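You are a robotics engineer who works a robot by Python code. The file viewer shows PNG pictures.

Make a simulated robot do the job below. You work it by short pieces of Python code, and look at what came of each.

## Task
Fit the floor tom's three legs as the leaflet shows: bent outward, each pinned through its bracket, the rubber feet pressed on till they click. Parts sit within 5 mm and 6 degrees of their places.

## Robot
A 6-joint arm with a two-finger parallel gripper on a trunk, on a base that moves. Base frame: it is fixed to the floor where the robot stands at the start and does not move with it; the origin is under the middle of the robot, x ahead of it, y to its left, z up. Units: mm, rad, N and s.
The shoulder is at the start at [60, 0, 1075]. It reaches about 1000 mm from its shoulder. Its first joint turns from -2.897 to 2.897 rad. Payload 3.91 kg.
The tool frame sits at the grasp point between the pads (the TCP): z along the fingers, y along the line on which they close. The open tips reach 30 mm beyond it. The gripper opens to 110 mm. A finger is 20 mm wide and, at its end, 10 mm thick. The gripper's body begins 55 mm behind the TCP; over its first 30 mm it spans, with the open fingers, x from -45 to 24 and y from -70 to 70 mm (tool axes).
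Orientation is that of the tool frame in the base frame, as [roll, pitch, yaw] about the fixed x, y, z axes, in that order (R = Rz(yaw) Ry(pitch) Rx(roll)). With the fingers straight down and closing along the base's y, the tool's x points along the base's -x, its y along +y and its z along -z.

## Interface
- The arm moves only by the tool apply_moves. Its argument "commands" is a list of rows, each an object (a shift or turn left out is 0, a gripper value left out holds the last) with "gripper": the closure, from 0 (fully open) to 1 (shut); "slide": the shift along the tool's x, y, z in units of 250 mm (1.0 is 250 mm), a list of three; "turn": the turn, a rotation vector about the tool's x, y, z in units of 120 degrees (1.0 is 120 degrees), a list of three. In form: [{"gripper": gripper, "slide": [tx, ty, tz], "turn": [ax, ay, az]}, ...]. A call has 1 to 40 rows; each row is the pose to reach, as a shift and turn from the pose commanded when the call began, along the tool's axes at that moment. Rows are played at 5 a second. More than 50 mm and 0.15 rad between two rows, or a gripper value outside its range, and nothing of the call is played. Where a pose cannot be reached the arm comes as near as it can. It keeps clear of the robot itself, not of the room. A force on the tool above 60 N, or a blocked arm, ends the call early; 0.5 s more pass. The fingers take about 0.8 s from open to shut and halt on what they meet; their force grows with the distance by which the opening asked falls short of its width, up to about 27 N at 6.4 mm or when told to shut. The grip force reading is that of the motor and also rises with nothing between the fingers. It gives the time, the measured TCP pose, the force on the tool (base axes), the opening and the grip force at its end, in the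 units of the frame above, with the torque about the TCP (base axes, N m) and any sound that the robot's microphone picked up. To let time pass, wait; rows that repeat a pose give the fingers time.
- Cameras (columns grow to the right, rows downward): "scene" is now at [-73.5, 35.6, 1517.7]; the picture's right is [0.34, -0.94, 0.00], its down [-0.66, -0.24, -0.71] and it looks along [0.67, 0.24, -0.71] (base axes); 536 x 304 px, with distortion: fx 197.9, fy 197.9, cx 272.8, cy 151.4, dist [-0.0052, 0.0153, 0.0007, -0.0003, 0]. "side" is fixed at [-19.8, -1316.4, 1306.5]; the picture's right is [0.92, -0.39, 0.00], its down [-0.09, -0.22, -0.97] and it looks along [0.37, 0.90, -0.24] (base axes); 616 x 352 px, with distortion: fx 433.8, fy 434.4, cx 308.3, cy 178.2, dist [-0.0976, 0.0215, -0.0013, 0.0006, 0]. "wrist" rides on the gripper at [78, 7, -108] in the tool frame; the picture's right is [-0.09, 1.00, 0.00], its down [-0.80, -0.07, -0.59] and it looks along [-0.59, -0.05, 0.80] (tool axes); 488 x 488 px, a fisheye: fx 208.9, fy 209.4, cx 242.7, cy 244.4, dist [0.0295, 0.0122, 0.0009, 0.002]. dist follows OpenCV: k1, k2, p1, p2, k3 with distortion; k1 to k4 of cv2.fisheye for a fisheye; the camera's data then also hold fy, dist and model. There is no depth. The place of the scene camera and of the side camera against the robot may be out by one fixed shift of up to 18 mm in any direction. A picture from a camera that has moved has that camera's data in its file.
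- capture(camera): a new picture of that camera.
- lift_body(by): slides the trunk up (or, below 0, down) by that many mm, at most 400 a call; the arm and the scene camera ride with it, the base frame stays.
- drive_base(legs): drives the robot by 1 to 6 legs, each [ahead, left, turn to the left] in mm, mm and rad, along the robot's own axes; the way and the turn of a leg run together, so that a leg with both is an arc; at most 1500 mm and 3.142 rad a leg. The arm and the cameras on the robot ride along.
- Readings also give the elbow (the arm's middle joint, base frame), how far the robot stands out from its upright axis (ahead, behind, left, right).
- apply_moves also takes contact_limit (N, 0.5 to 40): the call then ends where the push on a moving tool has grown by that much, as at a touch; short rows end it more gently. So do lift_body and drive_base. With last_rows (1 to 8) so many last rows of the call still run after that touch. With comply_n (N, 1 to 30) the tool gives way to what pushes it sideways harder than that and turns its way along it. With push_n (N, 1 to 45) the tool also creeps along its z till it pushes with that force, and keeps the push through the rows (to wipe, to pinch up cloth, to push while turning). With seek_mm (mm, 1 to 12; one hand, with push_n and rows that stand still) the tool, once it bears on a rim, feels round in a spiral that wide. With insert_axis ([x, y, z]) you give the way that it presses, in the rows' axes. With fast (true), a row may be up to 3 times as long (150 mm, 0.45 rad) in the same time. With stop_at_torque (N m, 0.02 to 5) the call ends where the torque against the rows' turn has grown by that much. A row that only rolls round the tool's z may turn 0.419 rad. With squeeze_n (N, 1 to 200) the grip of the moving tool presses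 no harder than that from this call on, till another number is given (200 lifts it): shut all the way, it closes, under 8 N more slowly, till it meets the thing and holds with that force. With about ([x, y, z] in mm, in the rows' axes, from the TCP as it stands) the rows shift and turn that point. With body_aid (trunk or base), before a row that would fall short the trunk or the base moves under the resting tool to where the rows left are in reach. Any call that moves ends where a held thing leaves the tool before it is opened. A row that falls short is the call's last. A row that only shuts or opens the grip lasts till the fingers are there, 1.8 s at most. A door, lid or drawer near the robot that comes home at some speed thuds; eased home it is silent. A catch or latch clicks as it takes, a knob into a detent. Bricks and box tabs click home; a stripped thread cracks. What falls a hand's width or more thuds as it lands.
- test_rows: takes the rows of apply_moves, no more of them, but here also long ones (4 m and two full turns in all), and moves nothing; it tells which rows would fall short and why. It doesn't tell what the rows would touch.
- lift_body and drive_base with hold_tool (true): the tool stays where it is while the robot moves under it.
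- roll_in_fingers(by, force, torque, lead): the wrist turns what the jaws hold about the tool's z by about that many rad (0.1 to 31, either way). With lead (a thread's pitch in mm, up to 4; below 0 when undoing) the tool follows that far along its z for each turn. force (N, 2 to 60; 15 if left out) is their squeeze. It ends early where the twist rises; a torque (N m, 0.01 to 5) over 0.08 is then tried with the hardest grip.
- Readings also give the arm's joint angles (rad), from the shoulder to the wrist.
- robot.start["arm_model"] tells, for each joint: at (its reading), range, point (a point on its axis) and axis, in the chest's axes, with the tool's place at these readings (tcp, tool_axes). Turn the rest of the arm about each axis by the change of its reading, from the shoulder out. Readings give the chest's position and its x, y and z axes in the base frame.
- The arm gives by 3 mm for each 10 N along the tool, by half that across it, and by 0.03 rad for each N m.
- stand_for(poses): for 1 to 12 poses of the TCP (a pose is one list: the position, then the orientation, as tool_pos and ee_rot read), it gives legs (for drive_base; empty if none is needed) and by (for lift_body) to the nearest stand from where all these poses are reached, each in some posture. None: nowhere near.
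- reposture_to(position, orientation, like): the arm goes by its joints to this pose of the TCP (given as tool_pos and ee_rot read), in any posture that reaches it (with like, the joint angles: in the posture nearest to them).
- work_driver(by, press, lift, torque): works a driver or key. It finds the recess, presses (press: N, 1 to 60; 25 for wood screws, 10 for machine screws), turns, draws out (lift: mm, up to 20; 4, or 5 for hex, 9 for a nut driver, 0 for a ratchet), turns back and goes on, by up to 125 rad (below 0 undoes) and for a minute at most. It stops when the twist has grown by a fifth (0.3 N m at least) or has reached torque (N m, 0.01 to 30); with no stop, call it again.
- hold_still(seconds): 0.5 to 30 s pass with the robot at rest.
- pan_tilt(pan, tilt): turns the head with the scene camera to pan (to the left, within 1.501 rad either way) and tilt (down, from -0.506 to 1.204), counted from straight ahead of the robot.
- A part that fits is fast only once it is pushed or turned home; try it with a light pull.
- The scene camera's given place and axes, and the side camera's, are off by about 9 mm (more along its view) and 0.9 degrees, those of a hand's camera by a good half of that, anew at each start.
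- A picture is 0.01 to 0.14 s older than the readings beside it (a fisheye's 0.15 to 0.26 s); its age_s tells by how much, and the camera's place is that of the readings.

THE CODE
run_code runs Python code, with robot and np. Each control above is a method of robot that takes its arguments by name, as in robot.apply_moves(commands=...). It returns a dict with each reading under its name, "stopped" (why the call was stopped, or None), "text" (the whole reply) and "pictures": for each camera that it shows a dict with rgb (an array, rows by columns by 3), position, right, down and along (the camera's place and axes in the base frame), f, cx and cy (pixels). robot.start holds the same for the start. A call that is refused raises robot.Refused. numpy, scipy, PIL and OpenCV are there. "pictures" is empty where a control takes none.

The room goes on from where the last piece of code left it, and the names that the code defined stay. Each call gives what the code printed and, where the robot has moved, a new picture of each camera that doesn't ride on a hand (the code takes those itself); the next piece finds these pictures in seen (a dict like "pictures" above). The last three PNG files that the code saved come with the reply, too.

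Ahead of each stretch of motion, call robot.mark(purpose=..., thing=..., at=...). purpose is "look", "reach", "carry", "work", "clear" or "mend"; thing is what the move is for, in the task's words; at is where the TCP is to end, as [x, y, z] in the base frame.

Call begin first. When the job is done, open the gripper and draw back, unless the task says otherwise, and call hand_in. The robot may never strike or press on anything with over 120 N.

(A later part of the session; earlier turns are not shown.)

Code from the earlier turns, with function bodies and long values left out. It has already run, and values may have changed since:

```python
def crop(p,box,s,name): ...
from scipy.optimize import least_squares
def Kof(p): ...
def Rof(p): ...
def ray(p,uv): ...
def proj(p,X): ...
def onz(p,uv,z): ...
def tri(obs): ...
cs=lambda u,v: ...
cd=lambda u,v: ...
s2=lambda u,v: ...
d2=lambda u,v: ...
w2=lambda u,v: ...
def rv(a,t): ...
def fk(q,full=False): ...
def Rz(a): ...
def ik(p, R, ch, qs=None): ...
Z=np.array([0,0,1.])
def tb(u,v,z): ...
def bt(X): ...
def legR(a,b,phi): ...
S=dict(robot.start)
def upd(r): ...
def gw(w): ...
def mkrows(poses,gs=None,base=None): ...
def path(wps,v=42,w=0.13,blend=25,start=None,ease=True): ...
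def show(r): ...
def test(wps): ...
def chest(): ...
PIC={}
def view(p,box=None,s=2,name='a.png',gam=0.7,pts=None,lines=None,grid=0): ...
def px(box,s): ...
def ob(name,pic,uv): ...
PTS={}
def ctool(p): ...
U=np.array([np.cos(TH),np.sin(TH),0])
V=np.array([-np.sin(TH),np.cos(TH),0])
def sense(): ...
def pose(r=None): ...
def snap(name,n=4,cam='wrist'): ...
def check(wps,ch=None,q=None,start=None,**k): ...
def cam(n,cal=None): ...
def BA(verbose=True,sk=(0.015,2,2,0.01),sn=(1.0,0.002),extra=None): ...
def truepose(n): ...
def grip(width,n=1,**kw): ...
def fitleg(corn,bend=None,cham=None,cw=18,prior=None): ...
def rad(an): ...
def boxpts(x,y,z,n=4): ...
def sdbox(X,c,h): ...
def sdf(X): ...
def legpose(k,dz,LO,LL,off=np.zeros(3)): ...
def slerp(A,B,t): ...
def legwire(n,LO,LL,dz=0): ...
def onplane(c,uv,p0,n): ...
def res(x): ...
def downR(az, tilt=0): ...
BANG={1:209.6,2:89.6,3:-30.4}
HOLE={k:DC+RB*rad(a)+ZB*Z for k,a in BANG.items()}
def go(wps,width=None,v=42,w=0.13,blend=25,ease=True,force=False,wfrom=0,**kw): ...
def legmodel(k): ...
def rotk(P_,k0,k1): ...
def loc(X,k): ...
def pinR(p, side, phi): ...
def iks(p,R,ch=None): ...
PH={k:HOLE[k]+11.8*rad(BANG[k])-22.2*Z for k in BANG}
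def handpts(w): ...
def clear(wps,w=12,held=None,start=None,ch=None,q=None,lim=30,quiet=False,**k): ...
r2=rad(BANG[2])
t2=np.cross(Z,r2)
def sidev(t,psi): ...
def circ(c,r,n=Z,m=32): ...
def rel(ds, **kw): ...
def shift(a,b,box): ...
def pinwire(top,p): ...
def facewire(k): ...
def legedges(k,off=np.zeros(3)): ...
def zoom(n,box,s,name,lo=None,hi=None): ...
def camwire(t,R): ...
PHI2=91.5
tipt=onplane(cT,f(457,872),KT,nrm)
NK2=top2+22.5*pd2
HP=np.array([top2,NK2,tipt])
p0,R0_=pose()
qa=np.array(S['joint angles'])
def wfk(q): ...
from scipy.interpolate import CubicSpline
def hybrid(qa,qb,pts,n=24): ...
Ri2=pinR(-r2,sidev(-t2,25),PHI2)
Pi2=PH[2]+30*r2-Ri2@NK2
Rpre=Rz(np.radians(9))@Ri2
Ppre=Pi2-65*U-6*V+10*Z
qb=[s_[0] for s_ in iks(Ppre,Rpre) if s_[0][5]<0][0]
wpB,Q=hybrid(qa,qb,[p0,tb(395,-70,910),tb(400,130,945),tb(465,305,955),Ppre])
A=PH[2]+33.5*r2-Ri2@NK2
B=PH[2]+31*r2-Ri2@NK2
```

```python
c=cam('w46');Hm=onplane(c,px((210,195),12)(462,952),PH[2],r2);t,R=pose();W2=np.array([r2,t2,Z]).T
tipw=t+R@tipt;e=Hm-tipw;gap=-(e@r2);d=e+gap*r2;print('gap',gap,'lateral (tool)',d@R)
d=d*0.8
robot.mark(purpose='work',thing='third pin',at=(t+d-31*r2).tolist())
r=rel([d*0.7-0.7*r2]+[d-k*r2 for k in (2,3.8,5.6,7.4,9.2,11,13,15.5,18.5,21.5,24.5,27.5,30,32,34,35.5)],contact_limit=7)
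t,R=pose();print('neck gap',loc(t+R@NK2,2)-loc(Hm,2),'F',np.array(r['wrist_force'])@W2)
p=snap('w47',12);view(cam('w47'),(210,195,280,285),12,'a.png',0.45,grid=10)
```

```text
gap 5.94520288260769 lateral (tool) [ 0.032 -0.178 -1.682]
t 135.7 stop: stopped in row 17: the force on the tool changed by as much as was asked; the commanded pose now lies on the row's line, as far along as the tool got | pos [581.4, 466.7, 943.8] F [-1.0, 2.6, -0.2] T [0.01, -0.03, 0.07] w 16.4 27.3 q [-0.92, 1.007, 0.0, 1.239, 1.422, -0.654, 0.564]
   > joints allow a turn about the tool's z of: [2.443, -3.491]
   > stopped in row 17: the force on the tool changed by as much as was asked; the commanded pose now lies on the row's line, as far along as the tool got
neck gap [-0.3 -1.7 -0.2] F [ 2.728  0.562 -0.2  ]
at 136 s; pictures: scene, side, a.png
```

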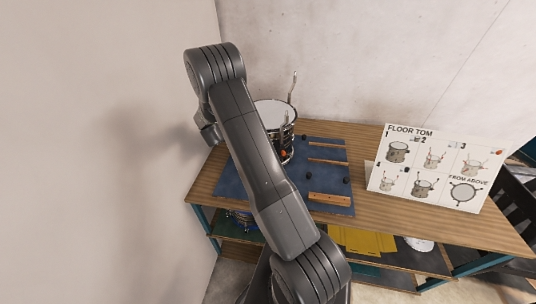

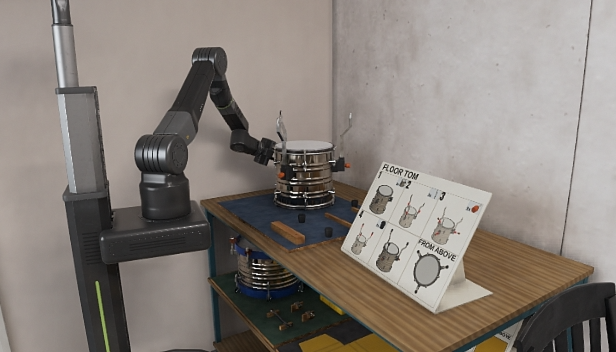

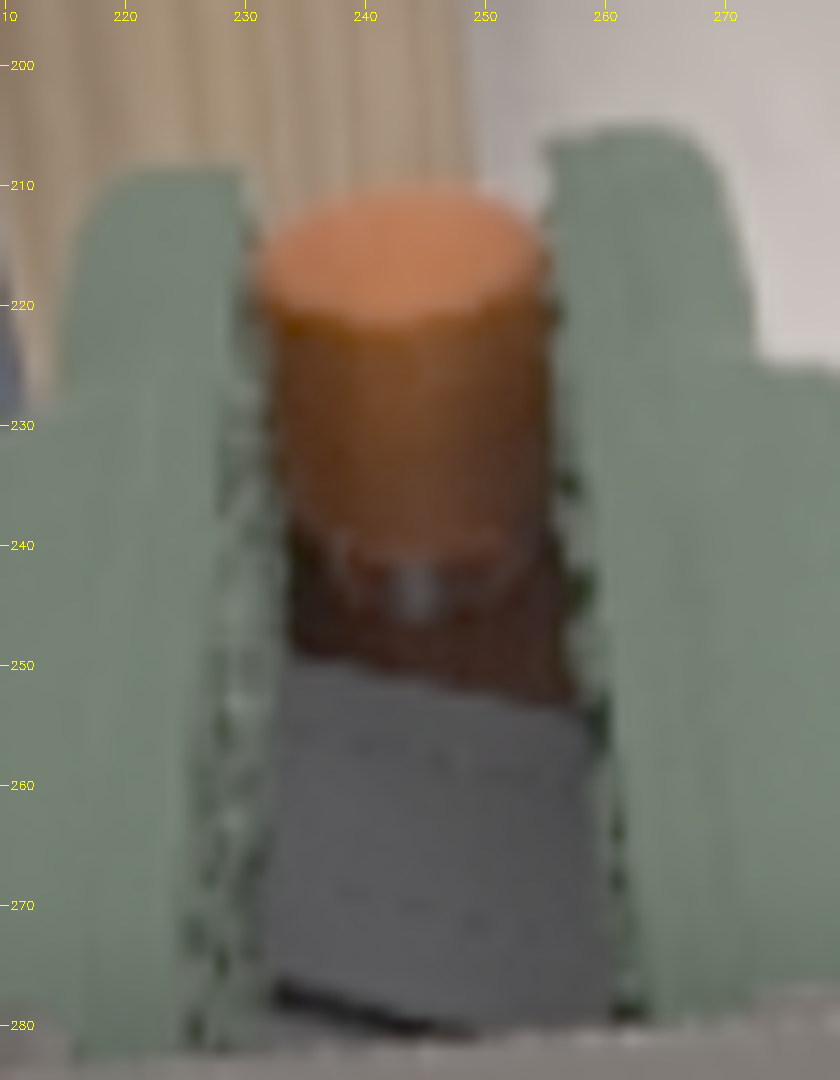

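```python
p0,R0_=pose()
robot.mark(purpose='clear',thing='third pin',at=(p0-60*R0_[:,2]).tolist())
grip(36)
p0,R0_=pose();FA,FB,FC=PTS['footA'],PTS['footB'],PTS['footC']
def footwire(top,ax=-Z): return [circ(top,12.7,ax),circ(top+29*ax,10.3,ax)]
view(cam('w34'),(205,168,250,212),20,'a.png',0.6,lines=footwire(FA))
FT=np.array([0,0,19.])   # point 11 mm under the foot's top
RfA=downR(250,15);GfA=FA-11*Z-RfA@FT
pa_,Ra_=p0-55*R0_[:,2]+8*r2,R0_
qa,_=ik(pa_,Ra_,chest(),np.array(S['joint angles']));ch=chest()
Pb=GfA+85*Z-15*U;sol=iks(Pb,RfA);print(qa,sol)
qb=[s_[0] for s_ in sol if s_[0][5]>0][0]
wpH,Q=hybrid(qa,qb,[pa_,tb(470,300,965),tb(410,130,950),tb(450,0,925),Pb])
wpA=[(pa_,Ra_)]+wpH+[(Pb,RfA),(GfA+40*Z,RfA)]
q=clear(wpA,w=46,lim=50,blend=8);test(wpA)
q=clear([(GfA,RfA)],w=46,lim=50,start=wpA[-1],q=qb)
```

```text
t 137.0 stop: None | pos [580.9, 466.2, 944.2] F [-0.1, 1.0, 0.2] T [-0.01, 0.03, 0.0] w 36.4 0.1 q [-0.922, 1.005, 0.0, 1.241, 1.426, -0.654, 0.56]
   > mean force: [0.02, 0.41, 0.12]
   > joints allow a turn about the tool's z of: [2.443, -3.491]
[-0.996  0.924  0.     1.344  1.457 -0.717  0.579] [(array([ 0.13,  0.77,  0.  ,  1.83, -2.65, -0.58,  1.2 ]), 0.21), (array([-0.14,  0.75,  0.  ,  1.68,  0.41,  0.66, -1.58]), 0.97)]
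rows 26 margin 0.59 step 0.17 q [-0.14  0.87  0.    1.63  0.45  0.6  -1.63] {('fing', 'drum'): (46.4, 0), ('fing', 'B2'): (8.7, 0), ('fing', 'leg2'): (14.2, 0), ('body', 'drum'): (25.3, 0), ('body', 'leg2'): (42.6, 0), ('cam', 'wall'): (37.6, 1), ('fing', 'mat'): (43.5, 25)}
every row is in reach
rows 3 margin 1.02 step 0.14 q [-0.13  0.96  0.    1.61  0.5   0.54 -1.69] {('fing', 'table'): (14.5, 2), ('fing', 'mat'): (3.5, 2)}
at 137 s; pictures: scene, side, a.png
```

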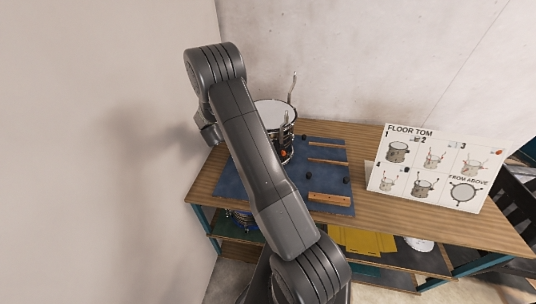

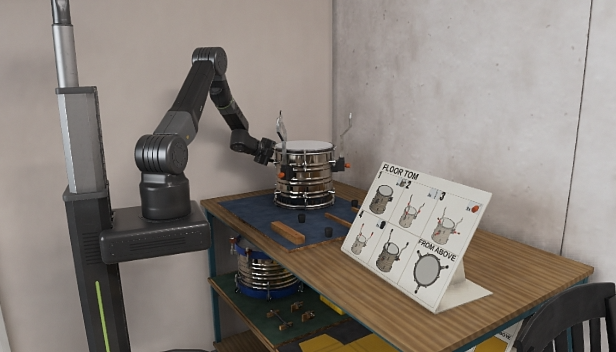

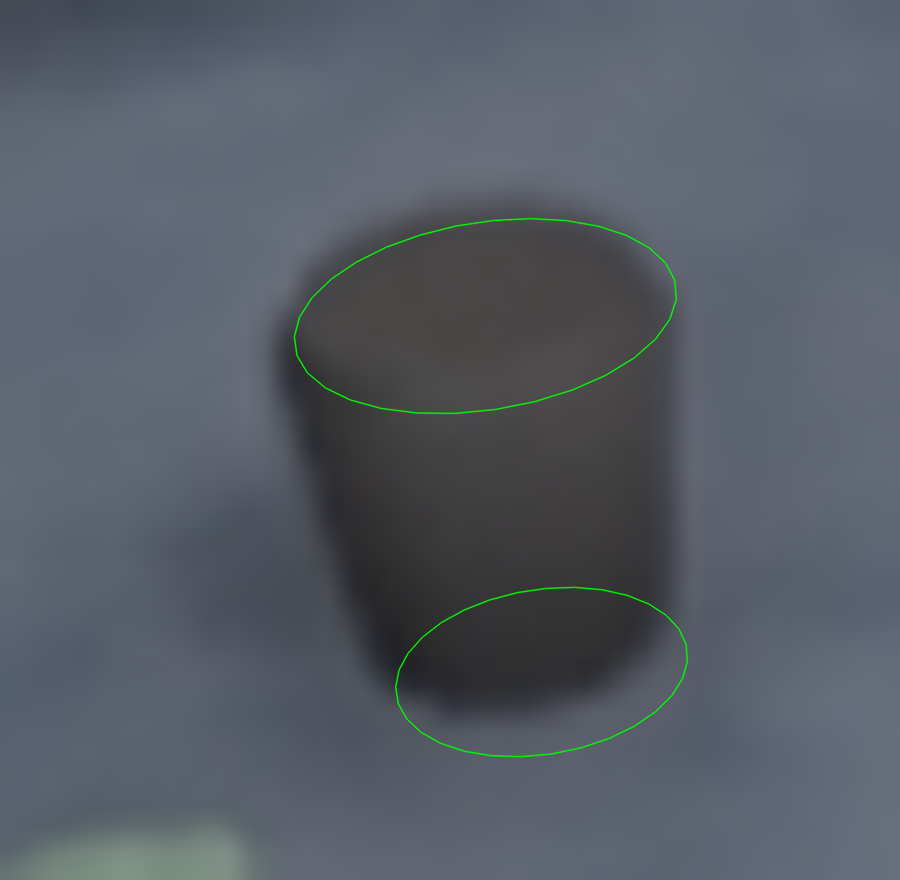

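```python
FT=np.array([0,0,16.]);GfA=FA-6*Z-RfA@FT
wpA=[(pa_,Ra_)]+wpH+[(Pb,RfA),(GfA+38*Z,RfA)]
robot.mark(purpose='reach',thing='first rubber foot',at=GfA.tolist())
r=go(wpA,blend=8,width=48,wfrom=8)
def footwire(top,ax=-Z): return [circ(top,13,ax),circ(top+28*ax,10.6,ax)]
p=snap('w48',8);view(cam('w48'),s=2.2);view(cam('w48'),(205,160,285,250),11,'b.png',0.55,grid=10,lines=footwire(FA))
p=snap('s4',6,'scene');view(p,(215,60,315,180),9,'c.png',0.6,grid=10)
```

```text
t 142.8 stop: None | pos [522.2, 55.8, 853.5] F [-0.4, -0.4, 0.7] T [0.0, 0.01, 0.04] w 48.1 0.1 q [0.115, 0.897, 0.0, 1.799, -2.55, -0.501, 1.101]
   > joints allow a turn about the tool's z of: [1.92, -4.014]
   err [-0.5 -0.2 -1.3] [ 0.52 -0.08  0.11]
at 143 s; pictures: scene, side, a.png, b.png, c.png
```

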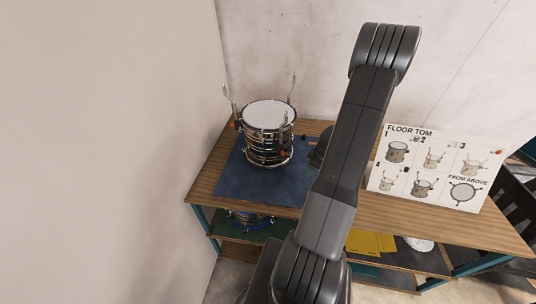

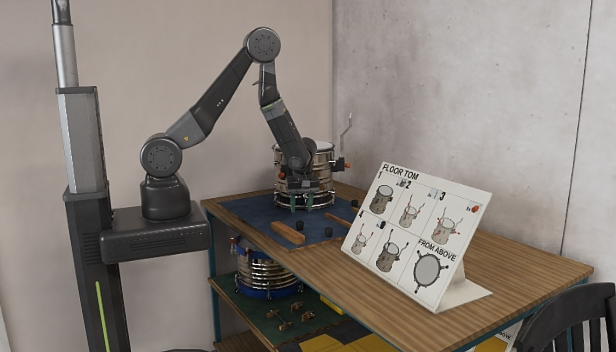

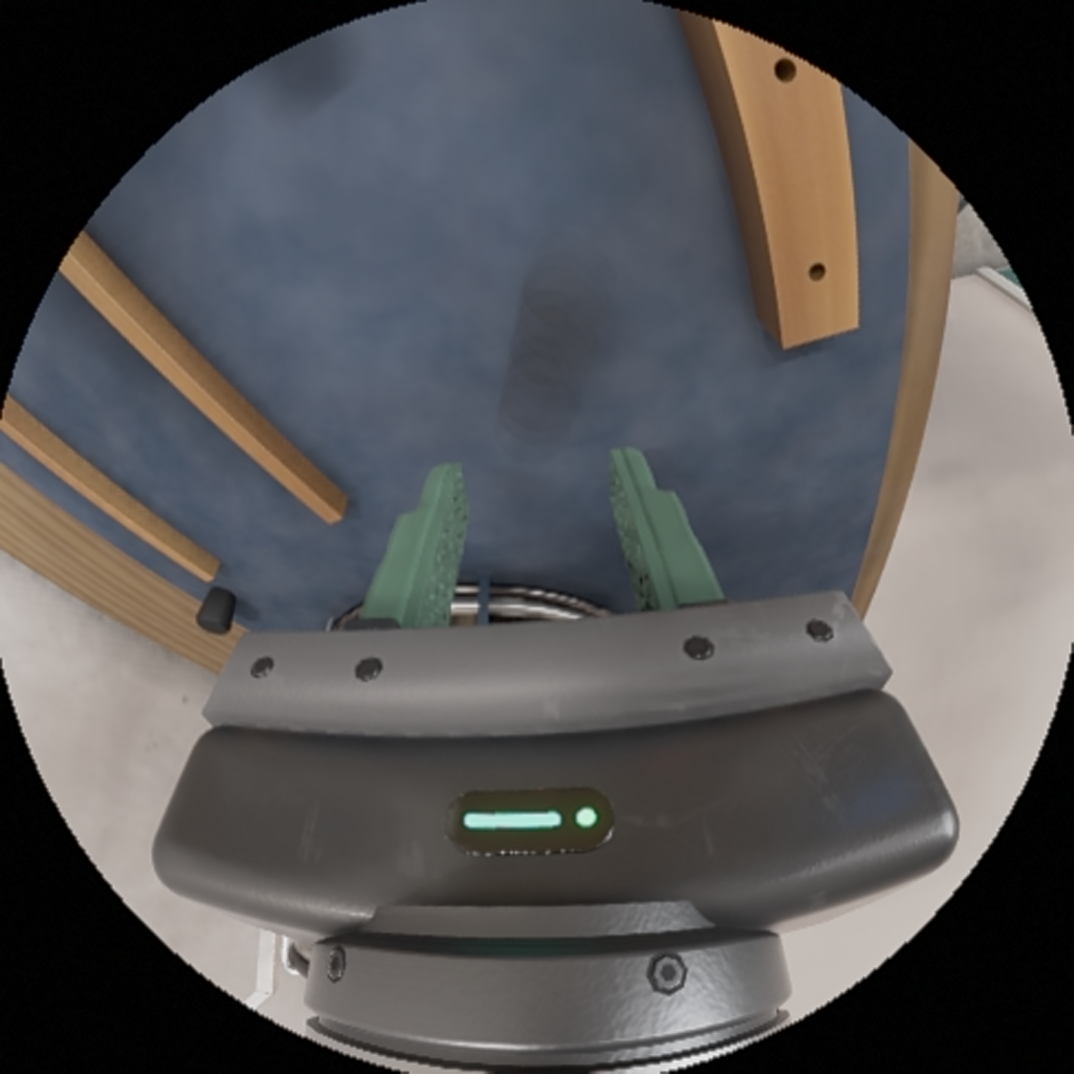

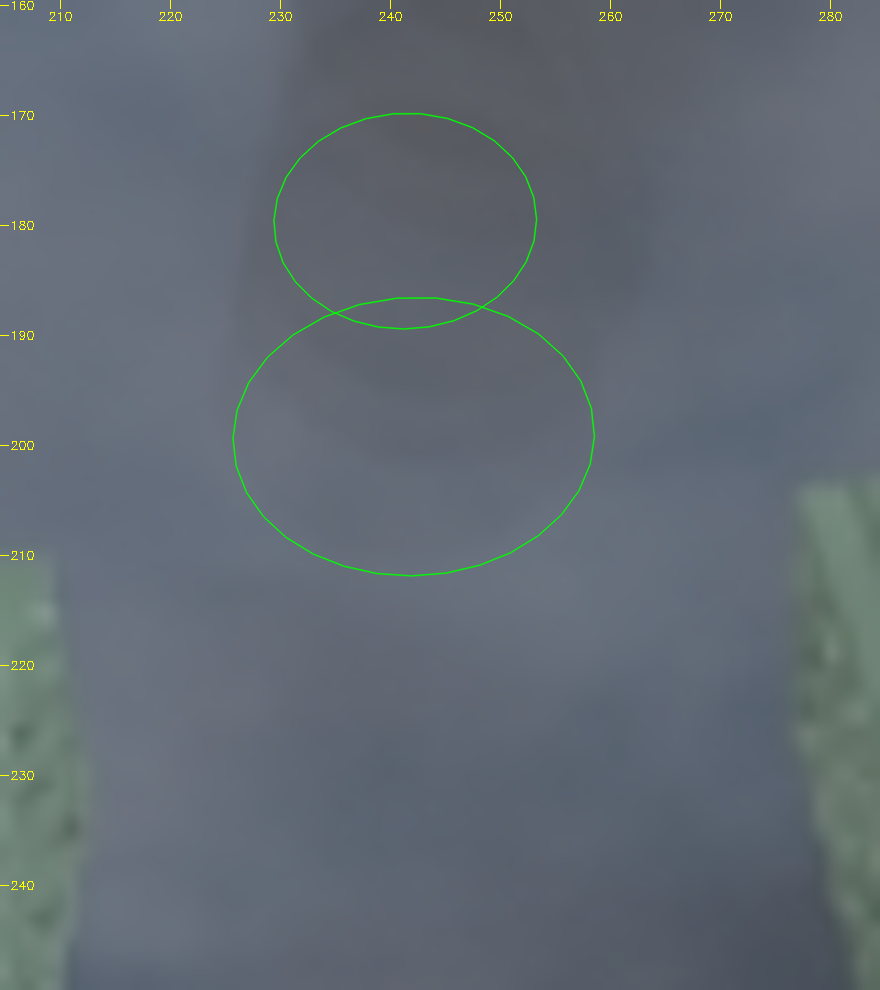

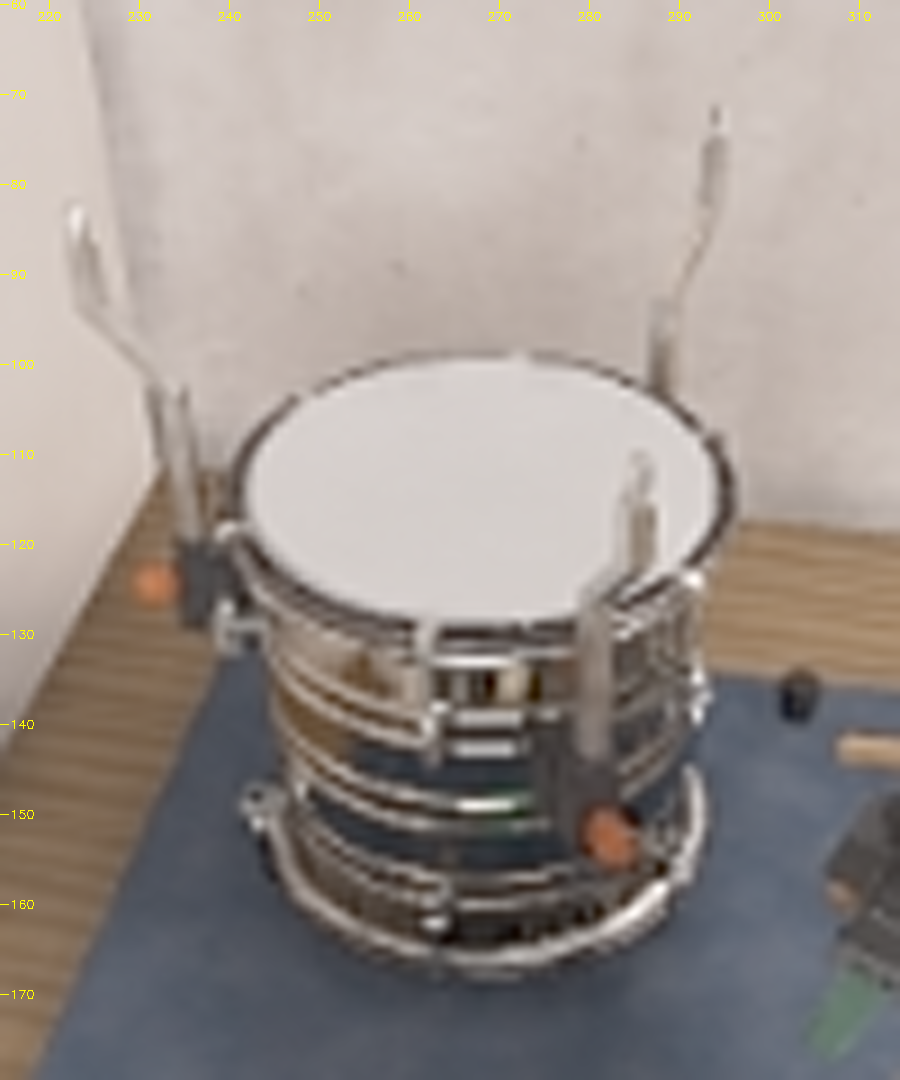

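```python
print(r['text'])
p=snap('w49',1);view(cam('w49'),s=2.2)
p=snap('d12',1,'side');view(p,(250,170,380,270),9,'b.png',0.6,grid=10)
p=snap('s5',1,'scene');view(p,(290,120,390,225),9,'c.png',0.6,grid=10)
print(robot.capture(camera='side')['text'])
```

```text
t: 142.8
tool_pos: [522.2, 55.8, 853.5]
ee_rot: [3.141, 0.271, -1.745]
wrist_force: [-0.4, -0.4, 0.7]
ft_torque: [0.0, 0.01, 0.04]
grip_width: 48.1
gripper_force: 0.1
joint angles: [0.115, 0.897, 0.0, 1.799, -2.55, -0.501, 1.101]
elbow: [364.4, -36.9, 1380.5]
joints allow a turn about the tool's z of: [1.92, -4.014]
trunk travel left (down, up): [-490.0, 50.0]
robot x, y, heading: [-1.6, 0.1, -0.001]
stands out: [579.0, 280.0, 280.0, 280.0]
chest position: [2.1, -0.9, 1076.1]
chest axes: [[1.0, 0.0, -0.0014], [0.0, 1.0, 0.0001], [0.0014, -0.0001, 1.0]]
head pan, tilt: [0.342, 0.784]
taken
at 143 s; pictures: a.png, b.png, c.png
```

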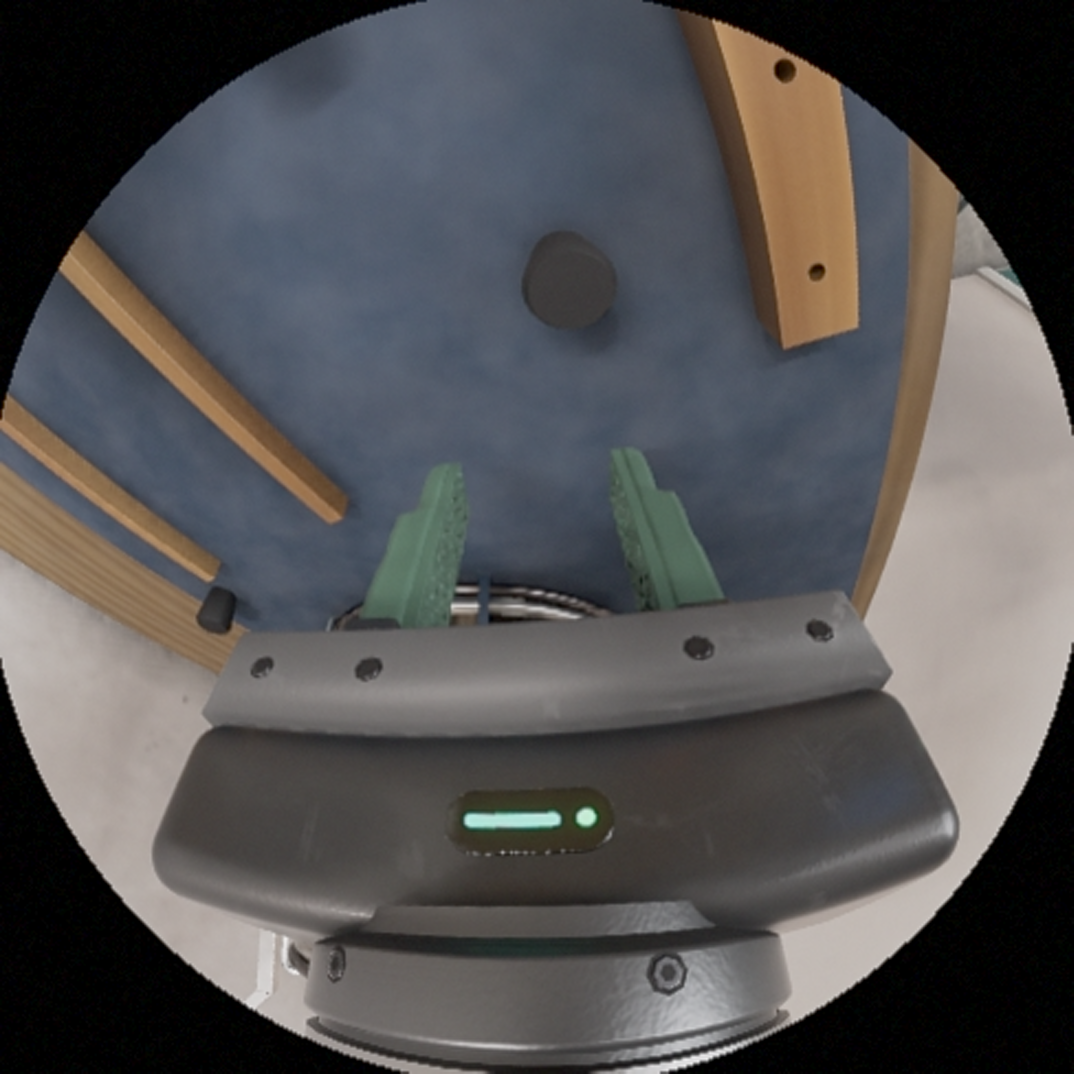

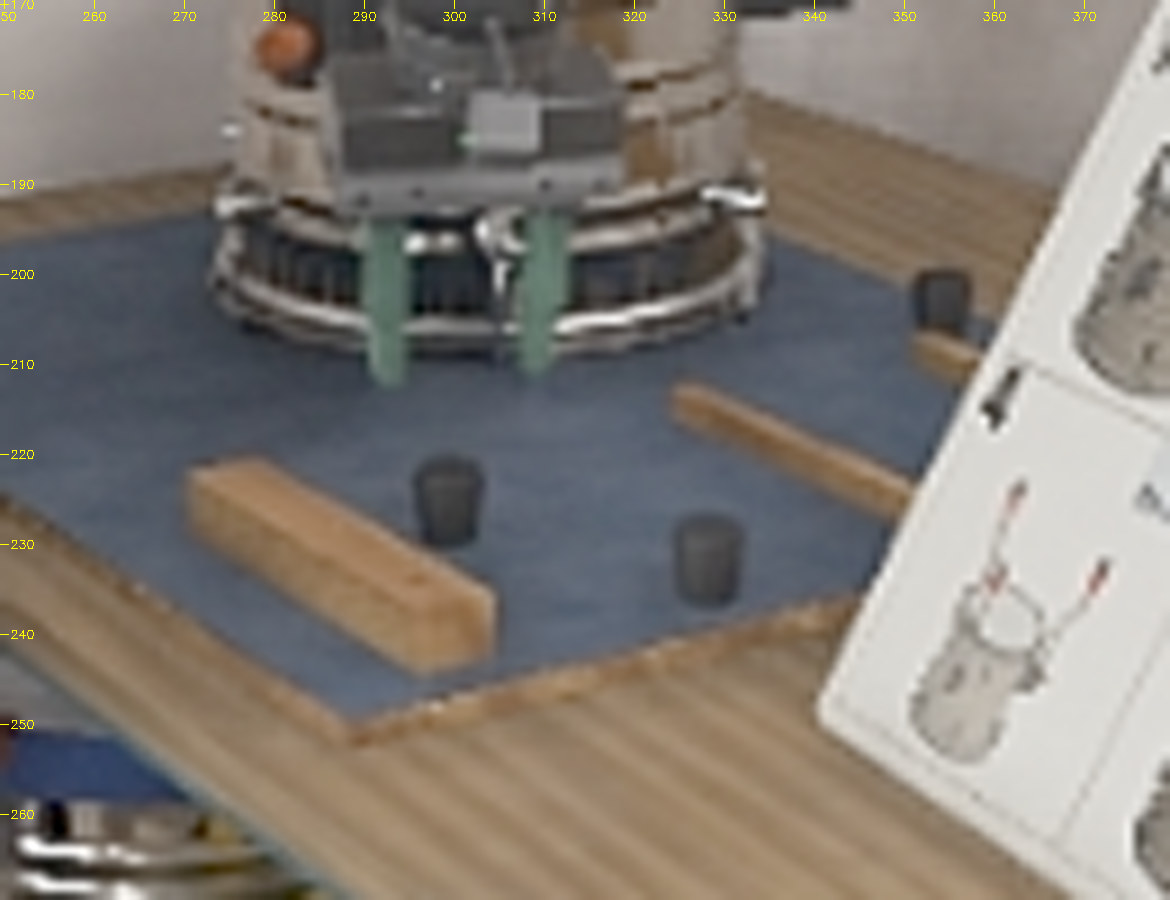

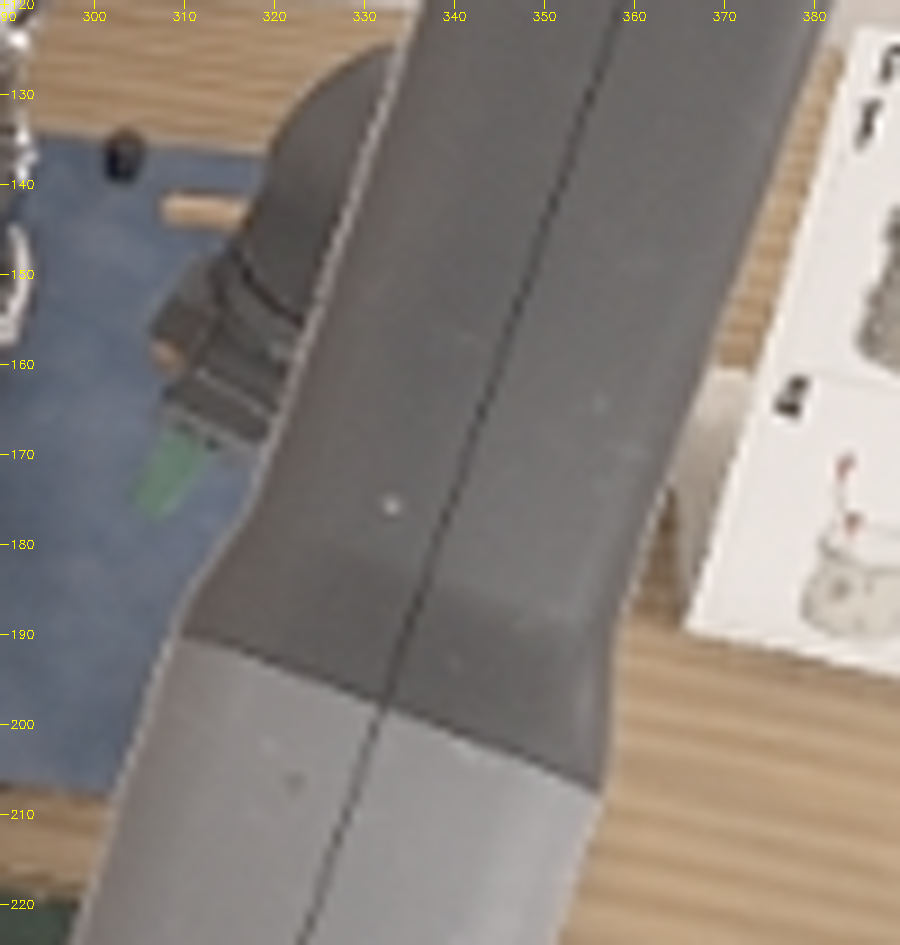

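```python
import time
time.sleep(1.0)
p=snap('w50',6);print(shift('w49','w50',(230,98,288,155)))
c=cam('w50');view(c,(225,95,295,165),13,'a.png',0.5,grid=10)
FA2=onz(c,(568/2.2-.3,288/2.2-.3),FA[2]);print(bt(FA2),bt(FA),bt(tri([(c,(568/2.2-.3,288/2.2-.3)),(cam('d12'),px((250,170),9)(449,466))])[0]))
view(c,(225,95,295,165),13,'b.png',0.5,grid=10,lines=footwire(FA2))
print('B',bt(onz(cam('d12'),px((250,170),9)(710,524),FB[2])),bt(FB))
GfA=FA2-6*Z-RfA@FT
q=clear([(GfA+36*Z,RfA),(GfA,RfA)],w=48,lim=50)
TOP={k:HOLE[k]+34.5*rad(BANG[k])+188*Z for k in BANG}
for az in (250,270,290):
    Rl=downR(az,15);Pl=TOP[1]+(22+28)*Z-Rl@FT
    clear([(GfA+60*Z,RfA),(Pl+15*Z-70*V,slerp(RfA,Rl,.8)),(Pl,Rl)],w=26,lim=50,start=(GfA,RfA),q=q)
```

```text
(array([-0.011, -0.024], dtype=float32), 0.9972217511666545)
[492.614 -76.832 808.676] [526.087 -29.373 808.676] [492.439 -73.922 802.477]
B [ 528.04  -195.494  808.628] [ 526.58  -196.188  808.628]
rows 5 margin 0.31 step 0.08 q [ 0.22  0.96  0.    1.87 -2.43 -0.41  0.85] {('fing', 'mat'): (5.6, 4), ('fing', 'holder'): (17.3, 4), ('fing', 'table'): (16.6, 4)}
rows 14 margin -0.02 step 0.11 q [-0.14  0.29  0.    1.45 -2.89 -1.33  1.83] {('fing', 'table'): (30.0, 0), ('fing', 'mat'): (19.0, 0), ('fing', 'holder'): (32.2, 0), ('fing', 'leg1'): (28.7, 13)}
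rows 14 margin -0.02 step 0.11 q [-0.13  0.33  0.    1.4  -2.88 -1.43  1.49] {('fing', 'table'): (30.0, 0), ('fing', 'mat'): (19.0, 0), ('fing', 'holder'): (32.2, 0), ('fing', 'leg1'): (28.7, 13)}
rows 14 margin -0.04 step 0.12 q [-0.14  0.38  0.    1.34 -2.9  -1.53  1.16] {('fing', 'table'): (30.0, 0), ('fing', 'mat'): (19.0, 0), ('fing', 'holder'): (32.2, 0), ('fing', 'leg1'): (28.7, 13)}
at 143 s; pictures: a.png, b.png
```

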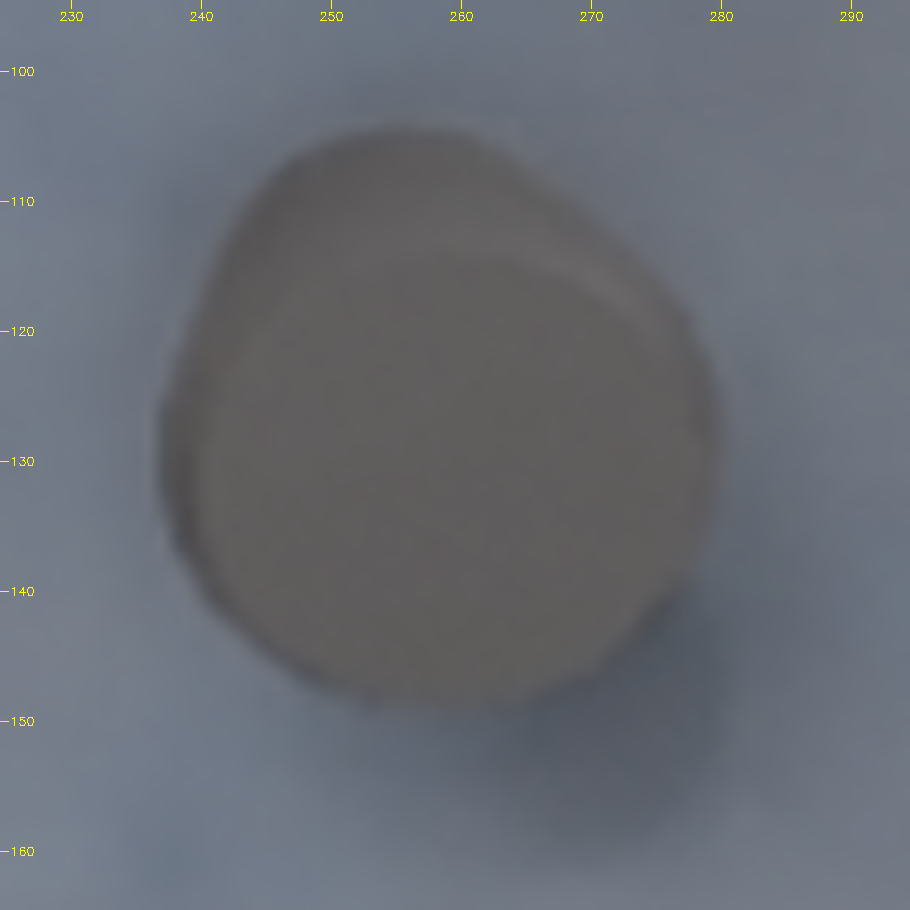

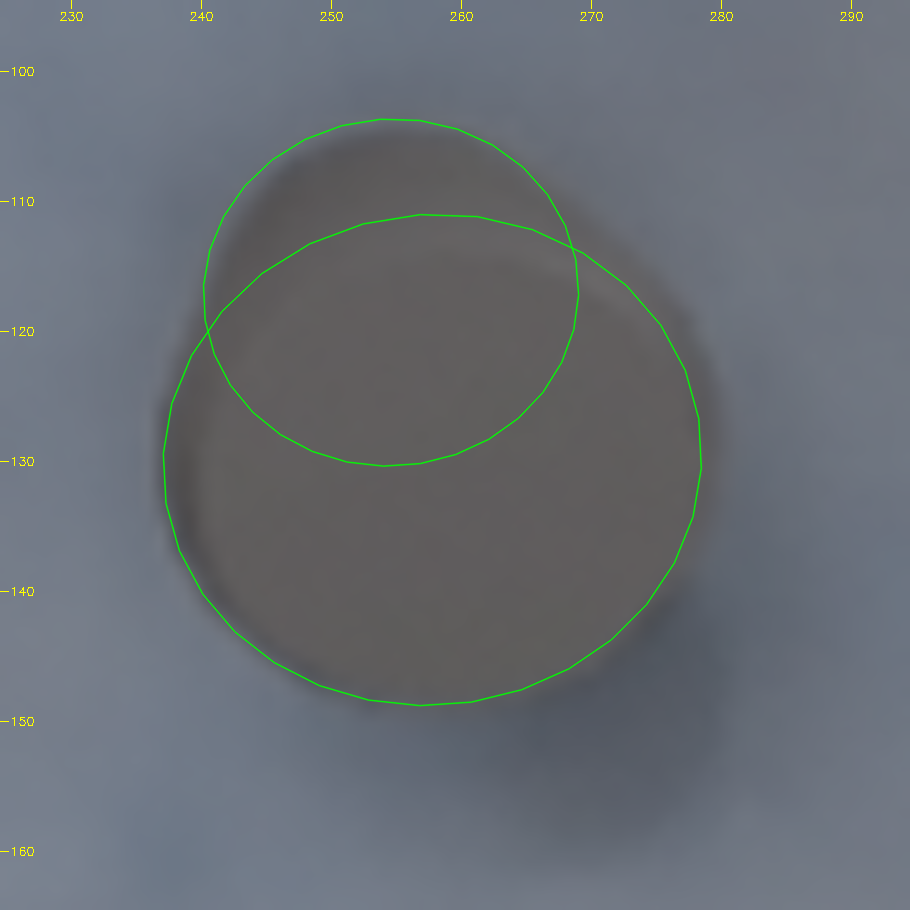

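```python
FA2=onz(cam('w50'),px((225,95),13)(443,464),FA[2])
TL=28
def footR(az): return downR(az,TL)
q=np.array(S['joint angles']);st=pose()
for F_,azp,k,azl in ((FA2,255,1,260),(FB,260,2,275),(FC,250,3,235)):
    Rf=footR(azp);Gf=F_-6*Z-Rf@FT;Rl=footR(azl);Pl=TOP[k]+(22+22)*Z-Rl@FT
    print('leg',k)
    mid=(st[0]+Gf)/2;mid[2]=max(st[0][2]-40,Gf[2]+40)
    q=clear([(mid,Rf),(Gf+36*Z,Rf),(Gf,Rf)],w=46,lim=40,start=st,q=q)
    q=clear([(Gf+60*Z,Rf),(Pl+15*Z-(90 if k!=2 else 330)*V,slerp(Rf,Rl,.8)),(Pl,Rl),(Pl-42*Z,Rl)],w=26,lim=40,start=(Gf,Rf),q=q);st=(Pl,Rl)
```

```text
leg 1
rows 6 margin 0.37 step 0.19 q [ 0.3   1.02  0.    1.87 -2.18 -0.59  0.46] {('fing', 'mat'): (4.6, 5), ('fing', 'holder'): (16.9, 5), ('fing', 'table'): (15.6, 5)}
rows 15 margin 0.21 step 0.11 q [-0.04  0.35  0.    1.62 -2.62 -1.2   1.41] {('fing', 'table'): (29.2, 0), ('fing', 'mat'): (18.2, 0), ('fing', 'holder'): (30.0, 0), ('fing', 'leg1'): (4.9, 14)}
leg 2
rows 15 margin 0.2 step 0.11 q [ 0.5   1.1   0.    1.52 -2.57 -0.86  0.62] {('fing', 'leg1'): (26.1, 0), ('cam', 'leaflet'): (-17.5, 14), ('body', 'leaflet'): (-0.2, 14), ('wrist', 'leaflet'): (-39.7, 14), ('forearm', 'leaflet'): (-53.6, 14), ('fing', 'table'): (15.6, 14), ('fing', 'mat'): (4.6, 14)}
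rows 23 margin 0.19 step 0.12 q [-0.51  0.93  0.    0.67 -2.66 -1.43  1.78] {('fing', 'table'): (29.2, 0), ('fing', 'mat'): (18.2, 0), ('body', 'leaflet'): (-0.2, 0), ('cam', 'leaflet'): (-30.8, 3), ('wrist', 'leaflet'): (-34.2, 0), ('forearm', 'leaflet'): (-53.6, 0), ('fing', 'leg2'): (4.3, 21)}
leg 3
rows 17 margin 0.19 step 0.08 q [ 0.02  1.36  0.    0.81 -2.55 -0.97  1.39] {('fing', 'leg2'): (24.8, 0), ('body', 'leg3'): (5.8, 8), ('fing', 'drum'): (-27.6, 9), ('fing', 'leg3'): (-2.1, 9), ('fing', 'B3'): (9.5, 10), ('body', 'drum'): (-8.6, 11), ('fing', 'table'): (15.6, 16), ('fing', 'mat'): (4.6, 16)}
rows 15 margin 0.11 step 0.19 q [-0.11  1.05  0.    0.43 -2.72 -1.41  2.1 ] {('fing', 'table'): (28.9, 0), ('fing', 'mat'): (17.9, 0), ('fing', 'leg3'): (2.9, 13)}
at 143 s; pictures: none, as the robot has not moved
```

```python
RfA=footR(255);GfA=FA2-6*Z-RfA@FT
robot.mark(purpose='reach',thing='first rubber foot',at=GfA.tolist())
r=go([(GfA+36*Z,RfA),(GfA+22*Z,RfA)],v=30,blend=6)
p=snap('w51',4);view(cam('w51'),(205,160,285,250),9,'a.png',0.55,grid=10,lines=footwire(FA2))
def darkcheck(n,top):
    c=cam(n);uv=proj(c,np.vstack([circ(top,9),circ(top-14*Z,7)])).round().astype(int);a=PIC[n]['av'][uv[:,1],uv[:,0]];return np.mean(a[:,2]-a[:,0]<5)
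ok=darkcheck('w51',FA2);print('on foot',ok)
if ok>0.95 and not r['stopped']:
    go([(GfA,RfA)],v=15);grip(0)
    p=snap('w52',6);view(cam('w52'),(205,170,285,260),11,'b.png',0.5,grid=10,lines=footwire(FA2));view(cam('w52'),(205,170,285,260),11,'c.png',0.5,grid=10)
```

```text
t 145.5 stop: None | pos [498.2, 1.3, 838.5] F [0.6, -1.2, 0.0] T [-0.05, 0.03, -0.01] w 48.1 0.0 q [0.311, 0.963, 0.0, 1.864, -2.25, -0.628, 0.536]
   > joints allow a turn about the tool's z of: [2.443, -3.491]
   err [ 0.6  1.1 -0.7] [-0.03  0.19  0.07]
on foot 0.328125
at 145 s; pictures: scene, side, a.png
```

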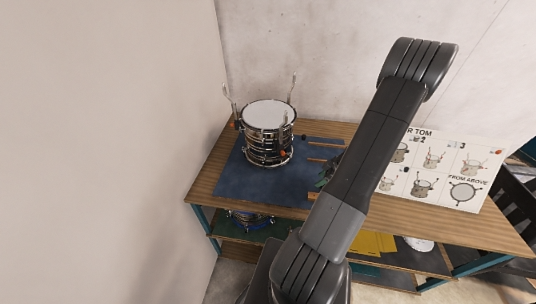

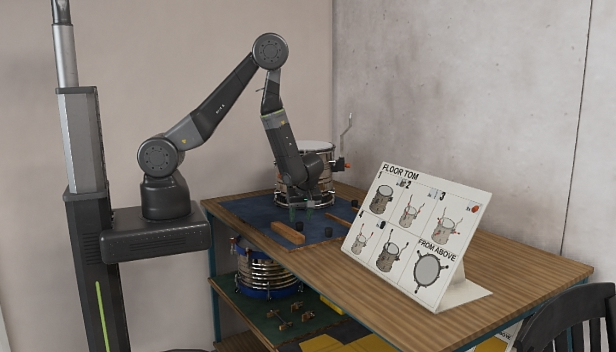

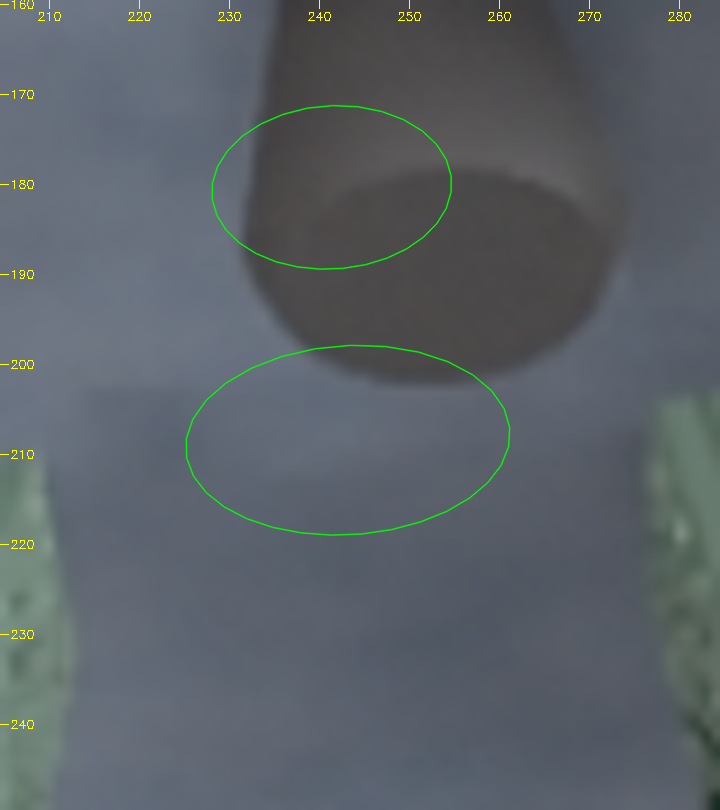

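```python
r=upd(robot.hold_still(seconds=0.5));sense();show(r)
p=snap('w52',6);print(shift('w51','w52',(225,135,280,203)))
FA3=onz(cam('w51'),px((205,160),9)(445,277),FA[2]);print(bt(FA3))
view(cam('w52'),(215,130,290,215),11,'a.png',0.55,grid=10,lines=footwire(FA3))
```

```text
t 146.0 stop: None | pos [498.2, 1.3, 838.6] F [-0.1, -0.3, 0.1] T [0.01, -0.01, 0.01] w 48.1 0.0 q [0.311, 0.963, 0.0, 1.864, -2.25, -0.628, 0.536]
   > mean force: [-0.13, -0.01, 0.0]
(array([ 0.511, -1.211], dtype=float32), 0.9916505091164795)
[478.657 -93.732 808.676]
at 146 s; pictures: scene, side, a.png
```

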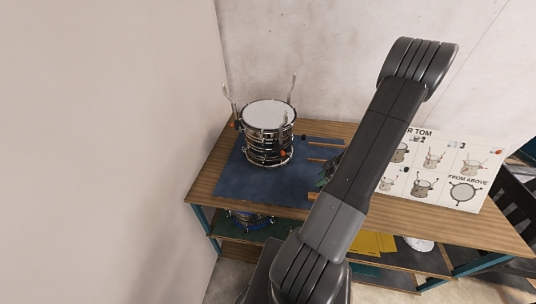

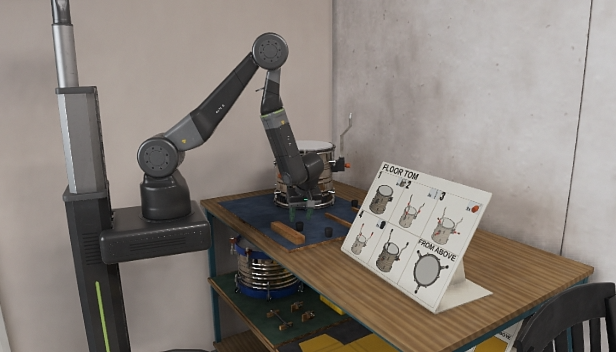

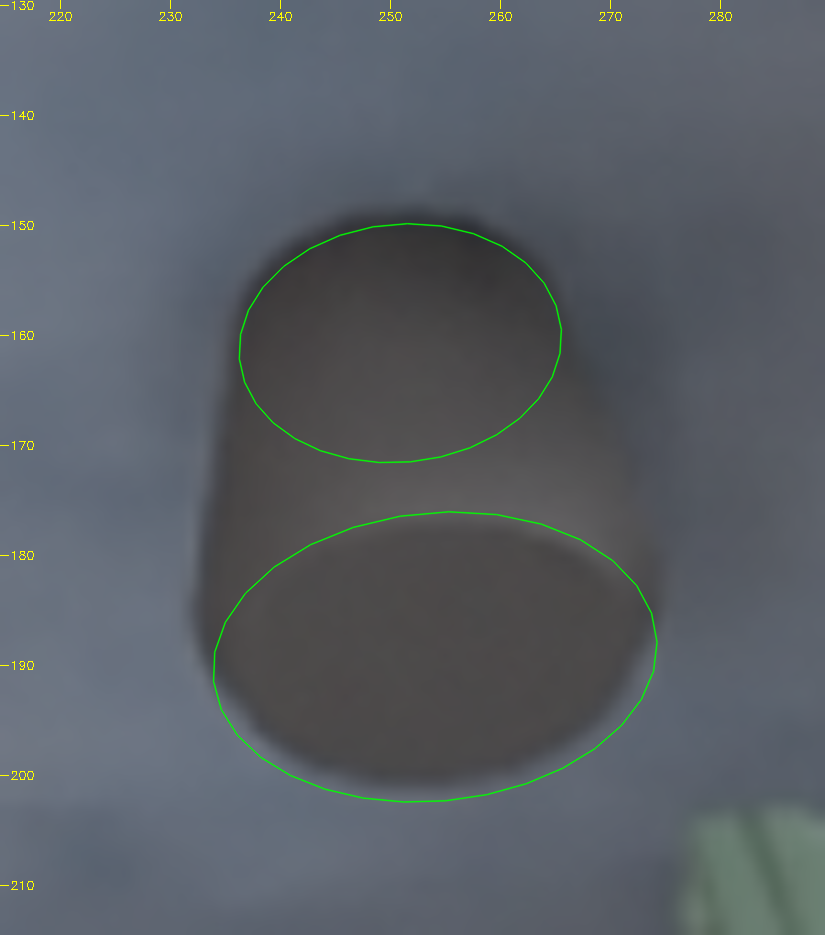

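```python
FA3=onz(cam('w52'),px((215,130),11)(428,652),FA[2]);print(bt(FA3))
RfA=footR(260);GfA=FA3-6*Z-RfA@FT
wp=[(GfA+22*Z,RfA),(GfA,RfA)]
clear(wp,w=42,lim=40,blend=4,v=15)
r=go(wp,v=15,blend=4,width=42)
p=snap('w53',2);ok=darkcheck('w53',FA3);print('on foot',ok)
if ok>0.9 and not r['stopped']:
    grip(0,2)
    p=snap('w53',8)
view(cam('w53'),(205,170,285,260),11,'b.png',0.5,grid=10,lines=footwire(FA3));view(cam('w53'),(205,170,285,260),11,'c.png',0.5,grid=10)
```

```text
[478.654 -95.181 808.676]
rows 5 margin 0.52 step 0.05 q [ 0.36  1.02  0.    1.84 -2.31 -0.64  0.45] {('fing', 'table'): (15.6, 4), ('fing', 'mat'): (4.6, 4), ('fing', 'holder'): (6.0, 4)}
t 147.2 stop: None | pos [488.0, -20.0, 817.6] F [0.7, 0.1, -0.2] T [-0.01, -0.02, -0.01] w 41.5 0.0 q [0.365, 1.016, 0.0, 1.841, -2.316, -0.637, 0.457]
   > joints allow a turn about the tool's z of: [2.443, -3.491]
   err [-1.2  0.3  0.8] [-0.11  0.08 -0.28]
on foot 0.90625
t 148.6 stop: None | pos [488.4, -20.5, 817.8] F [1.6, -0.4, 2.6] T [0.03, -0.01, 0.01] w 26.4 27.4 q [0.367, 1.016, 0.0, 1.838, -2.32, -0.641, 0.461]
   > mean force: [0.49, 0.07, 1.13]
   > joints allow a turn about the tool's z of: [2.443, -3.491]
at 149 s; pictures: scene, side, b.png, c.png
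```

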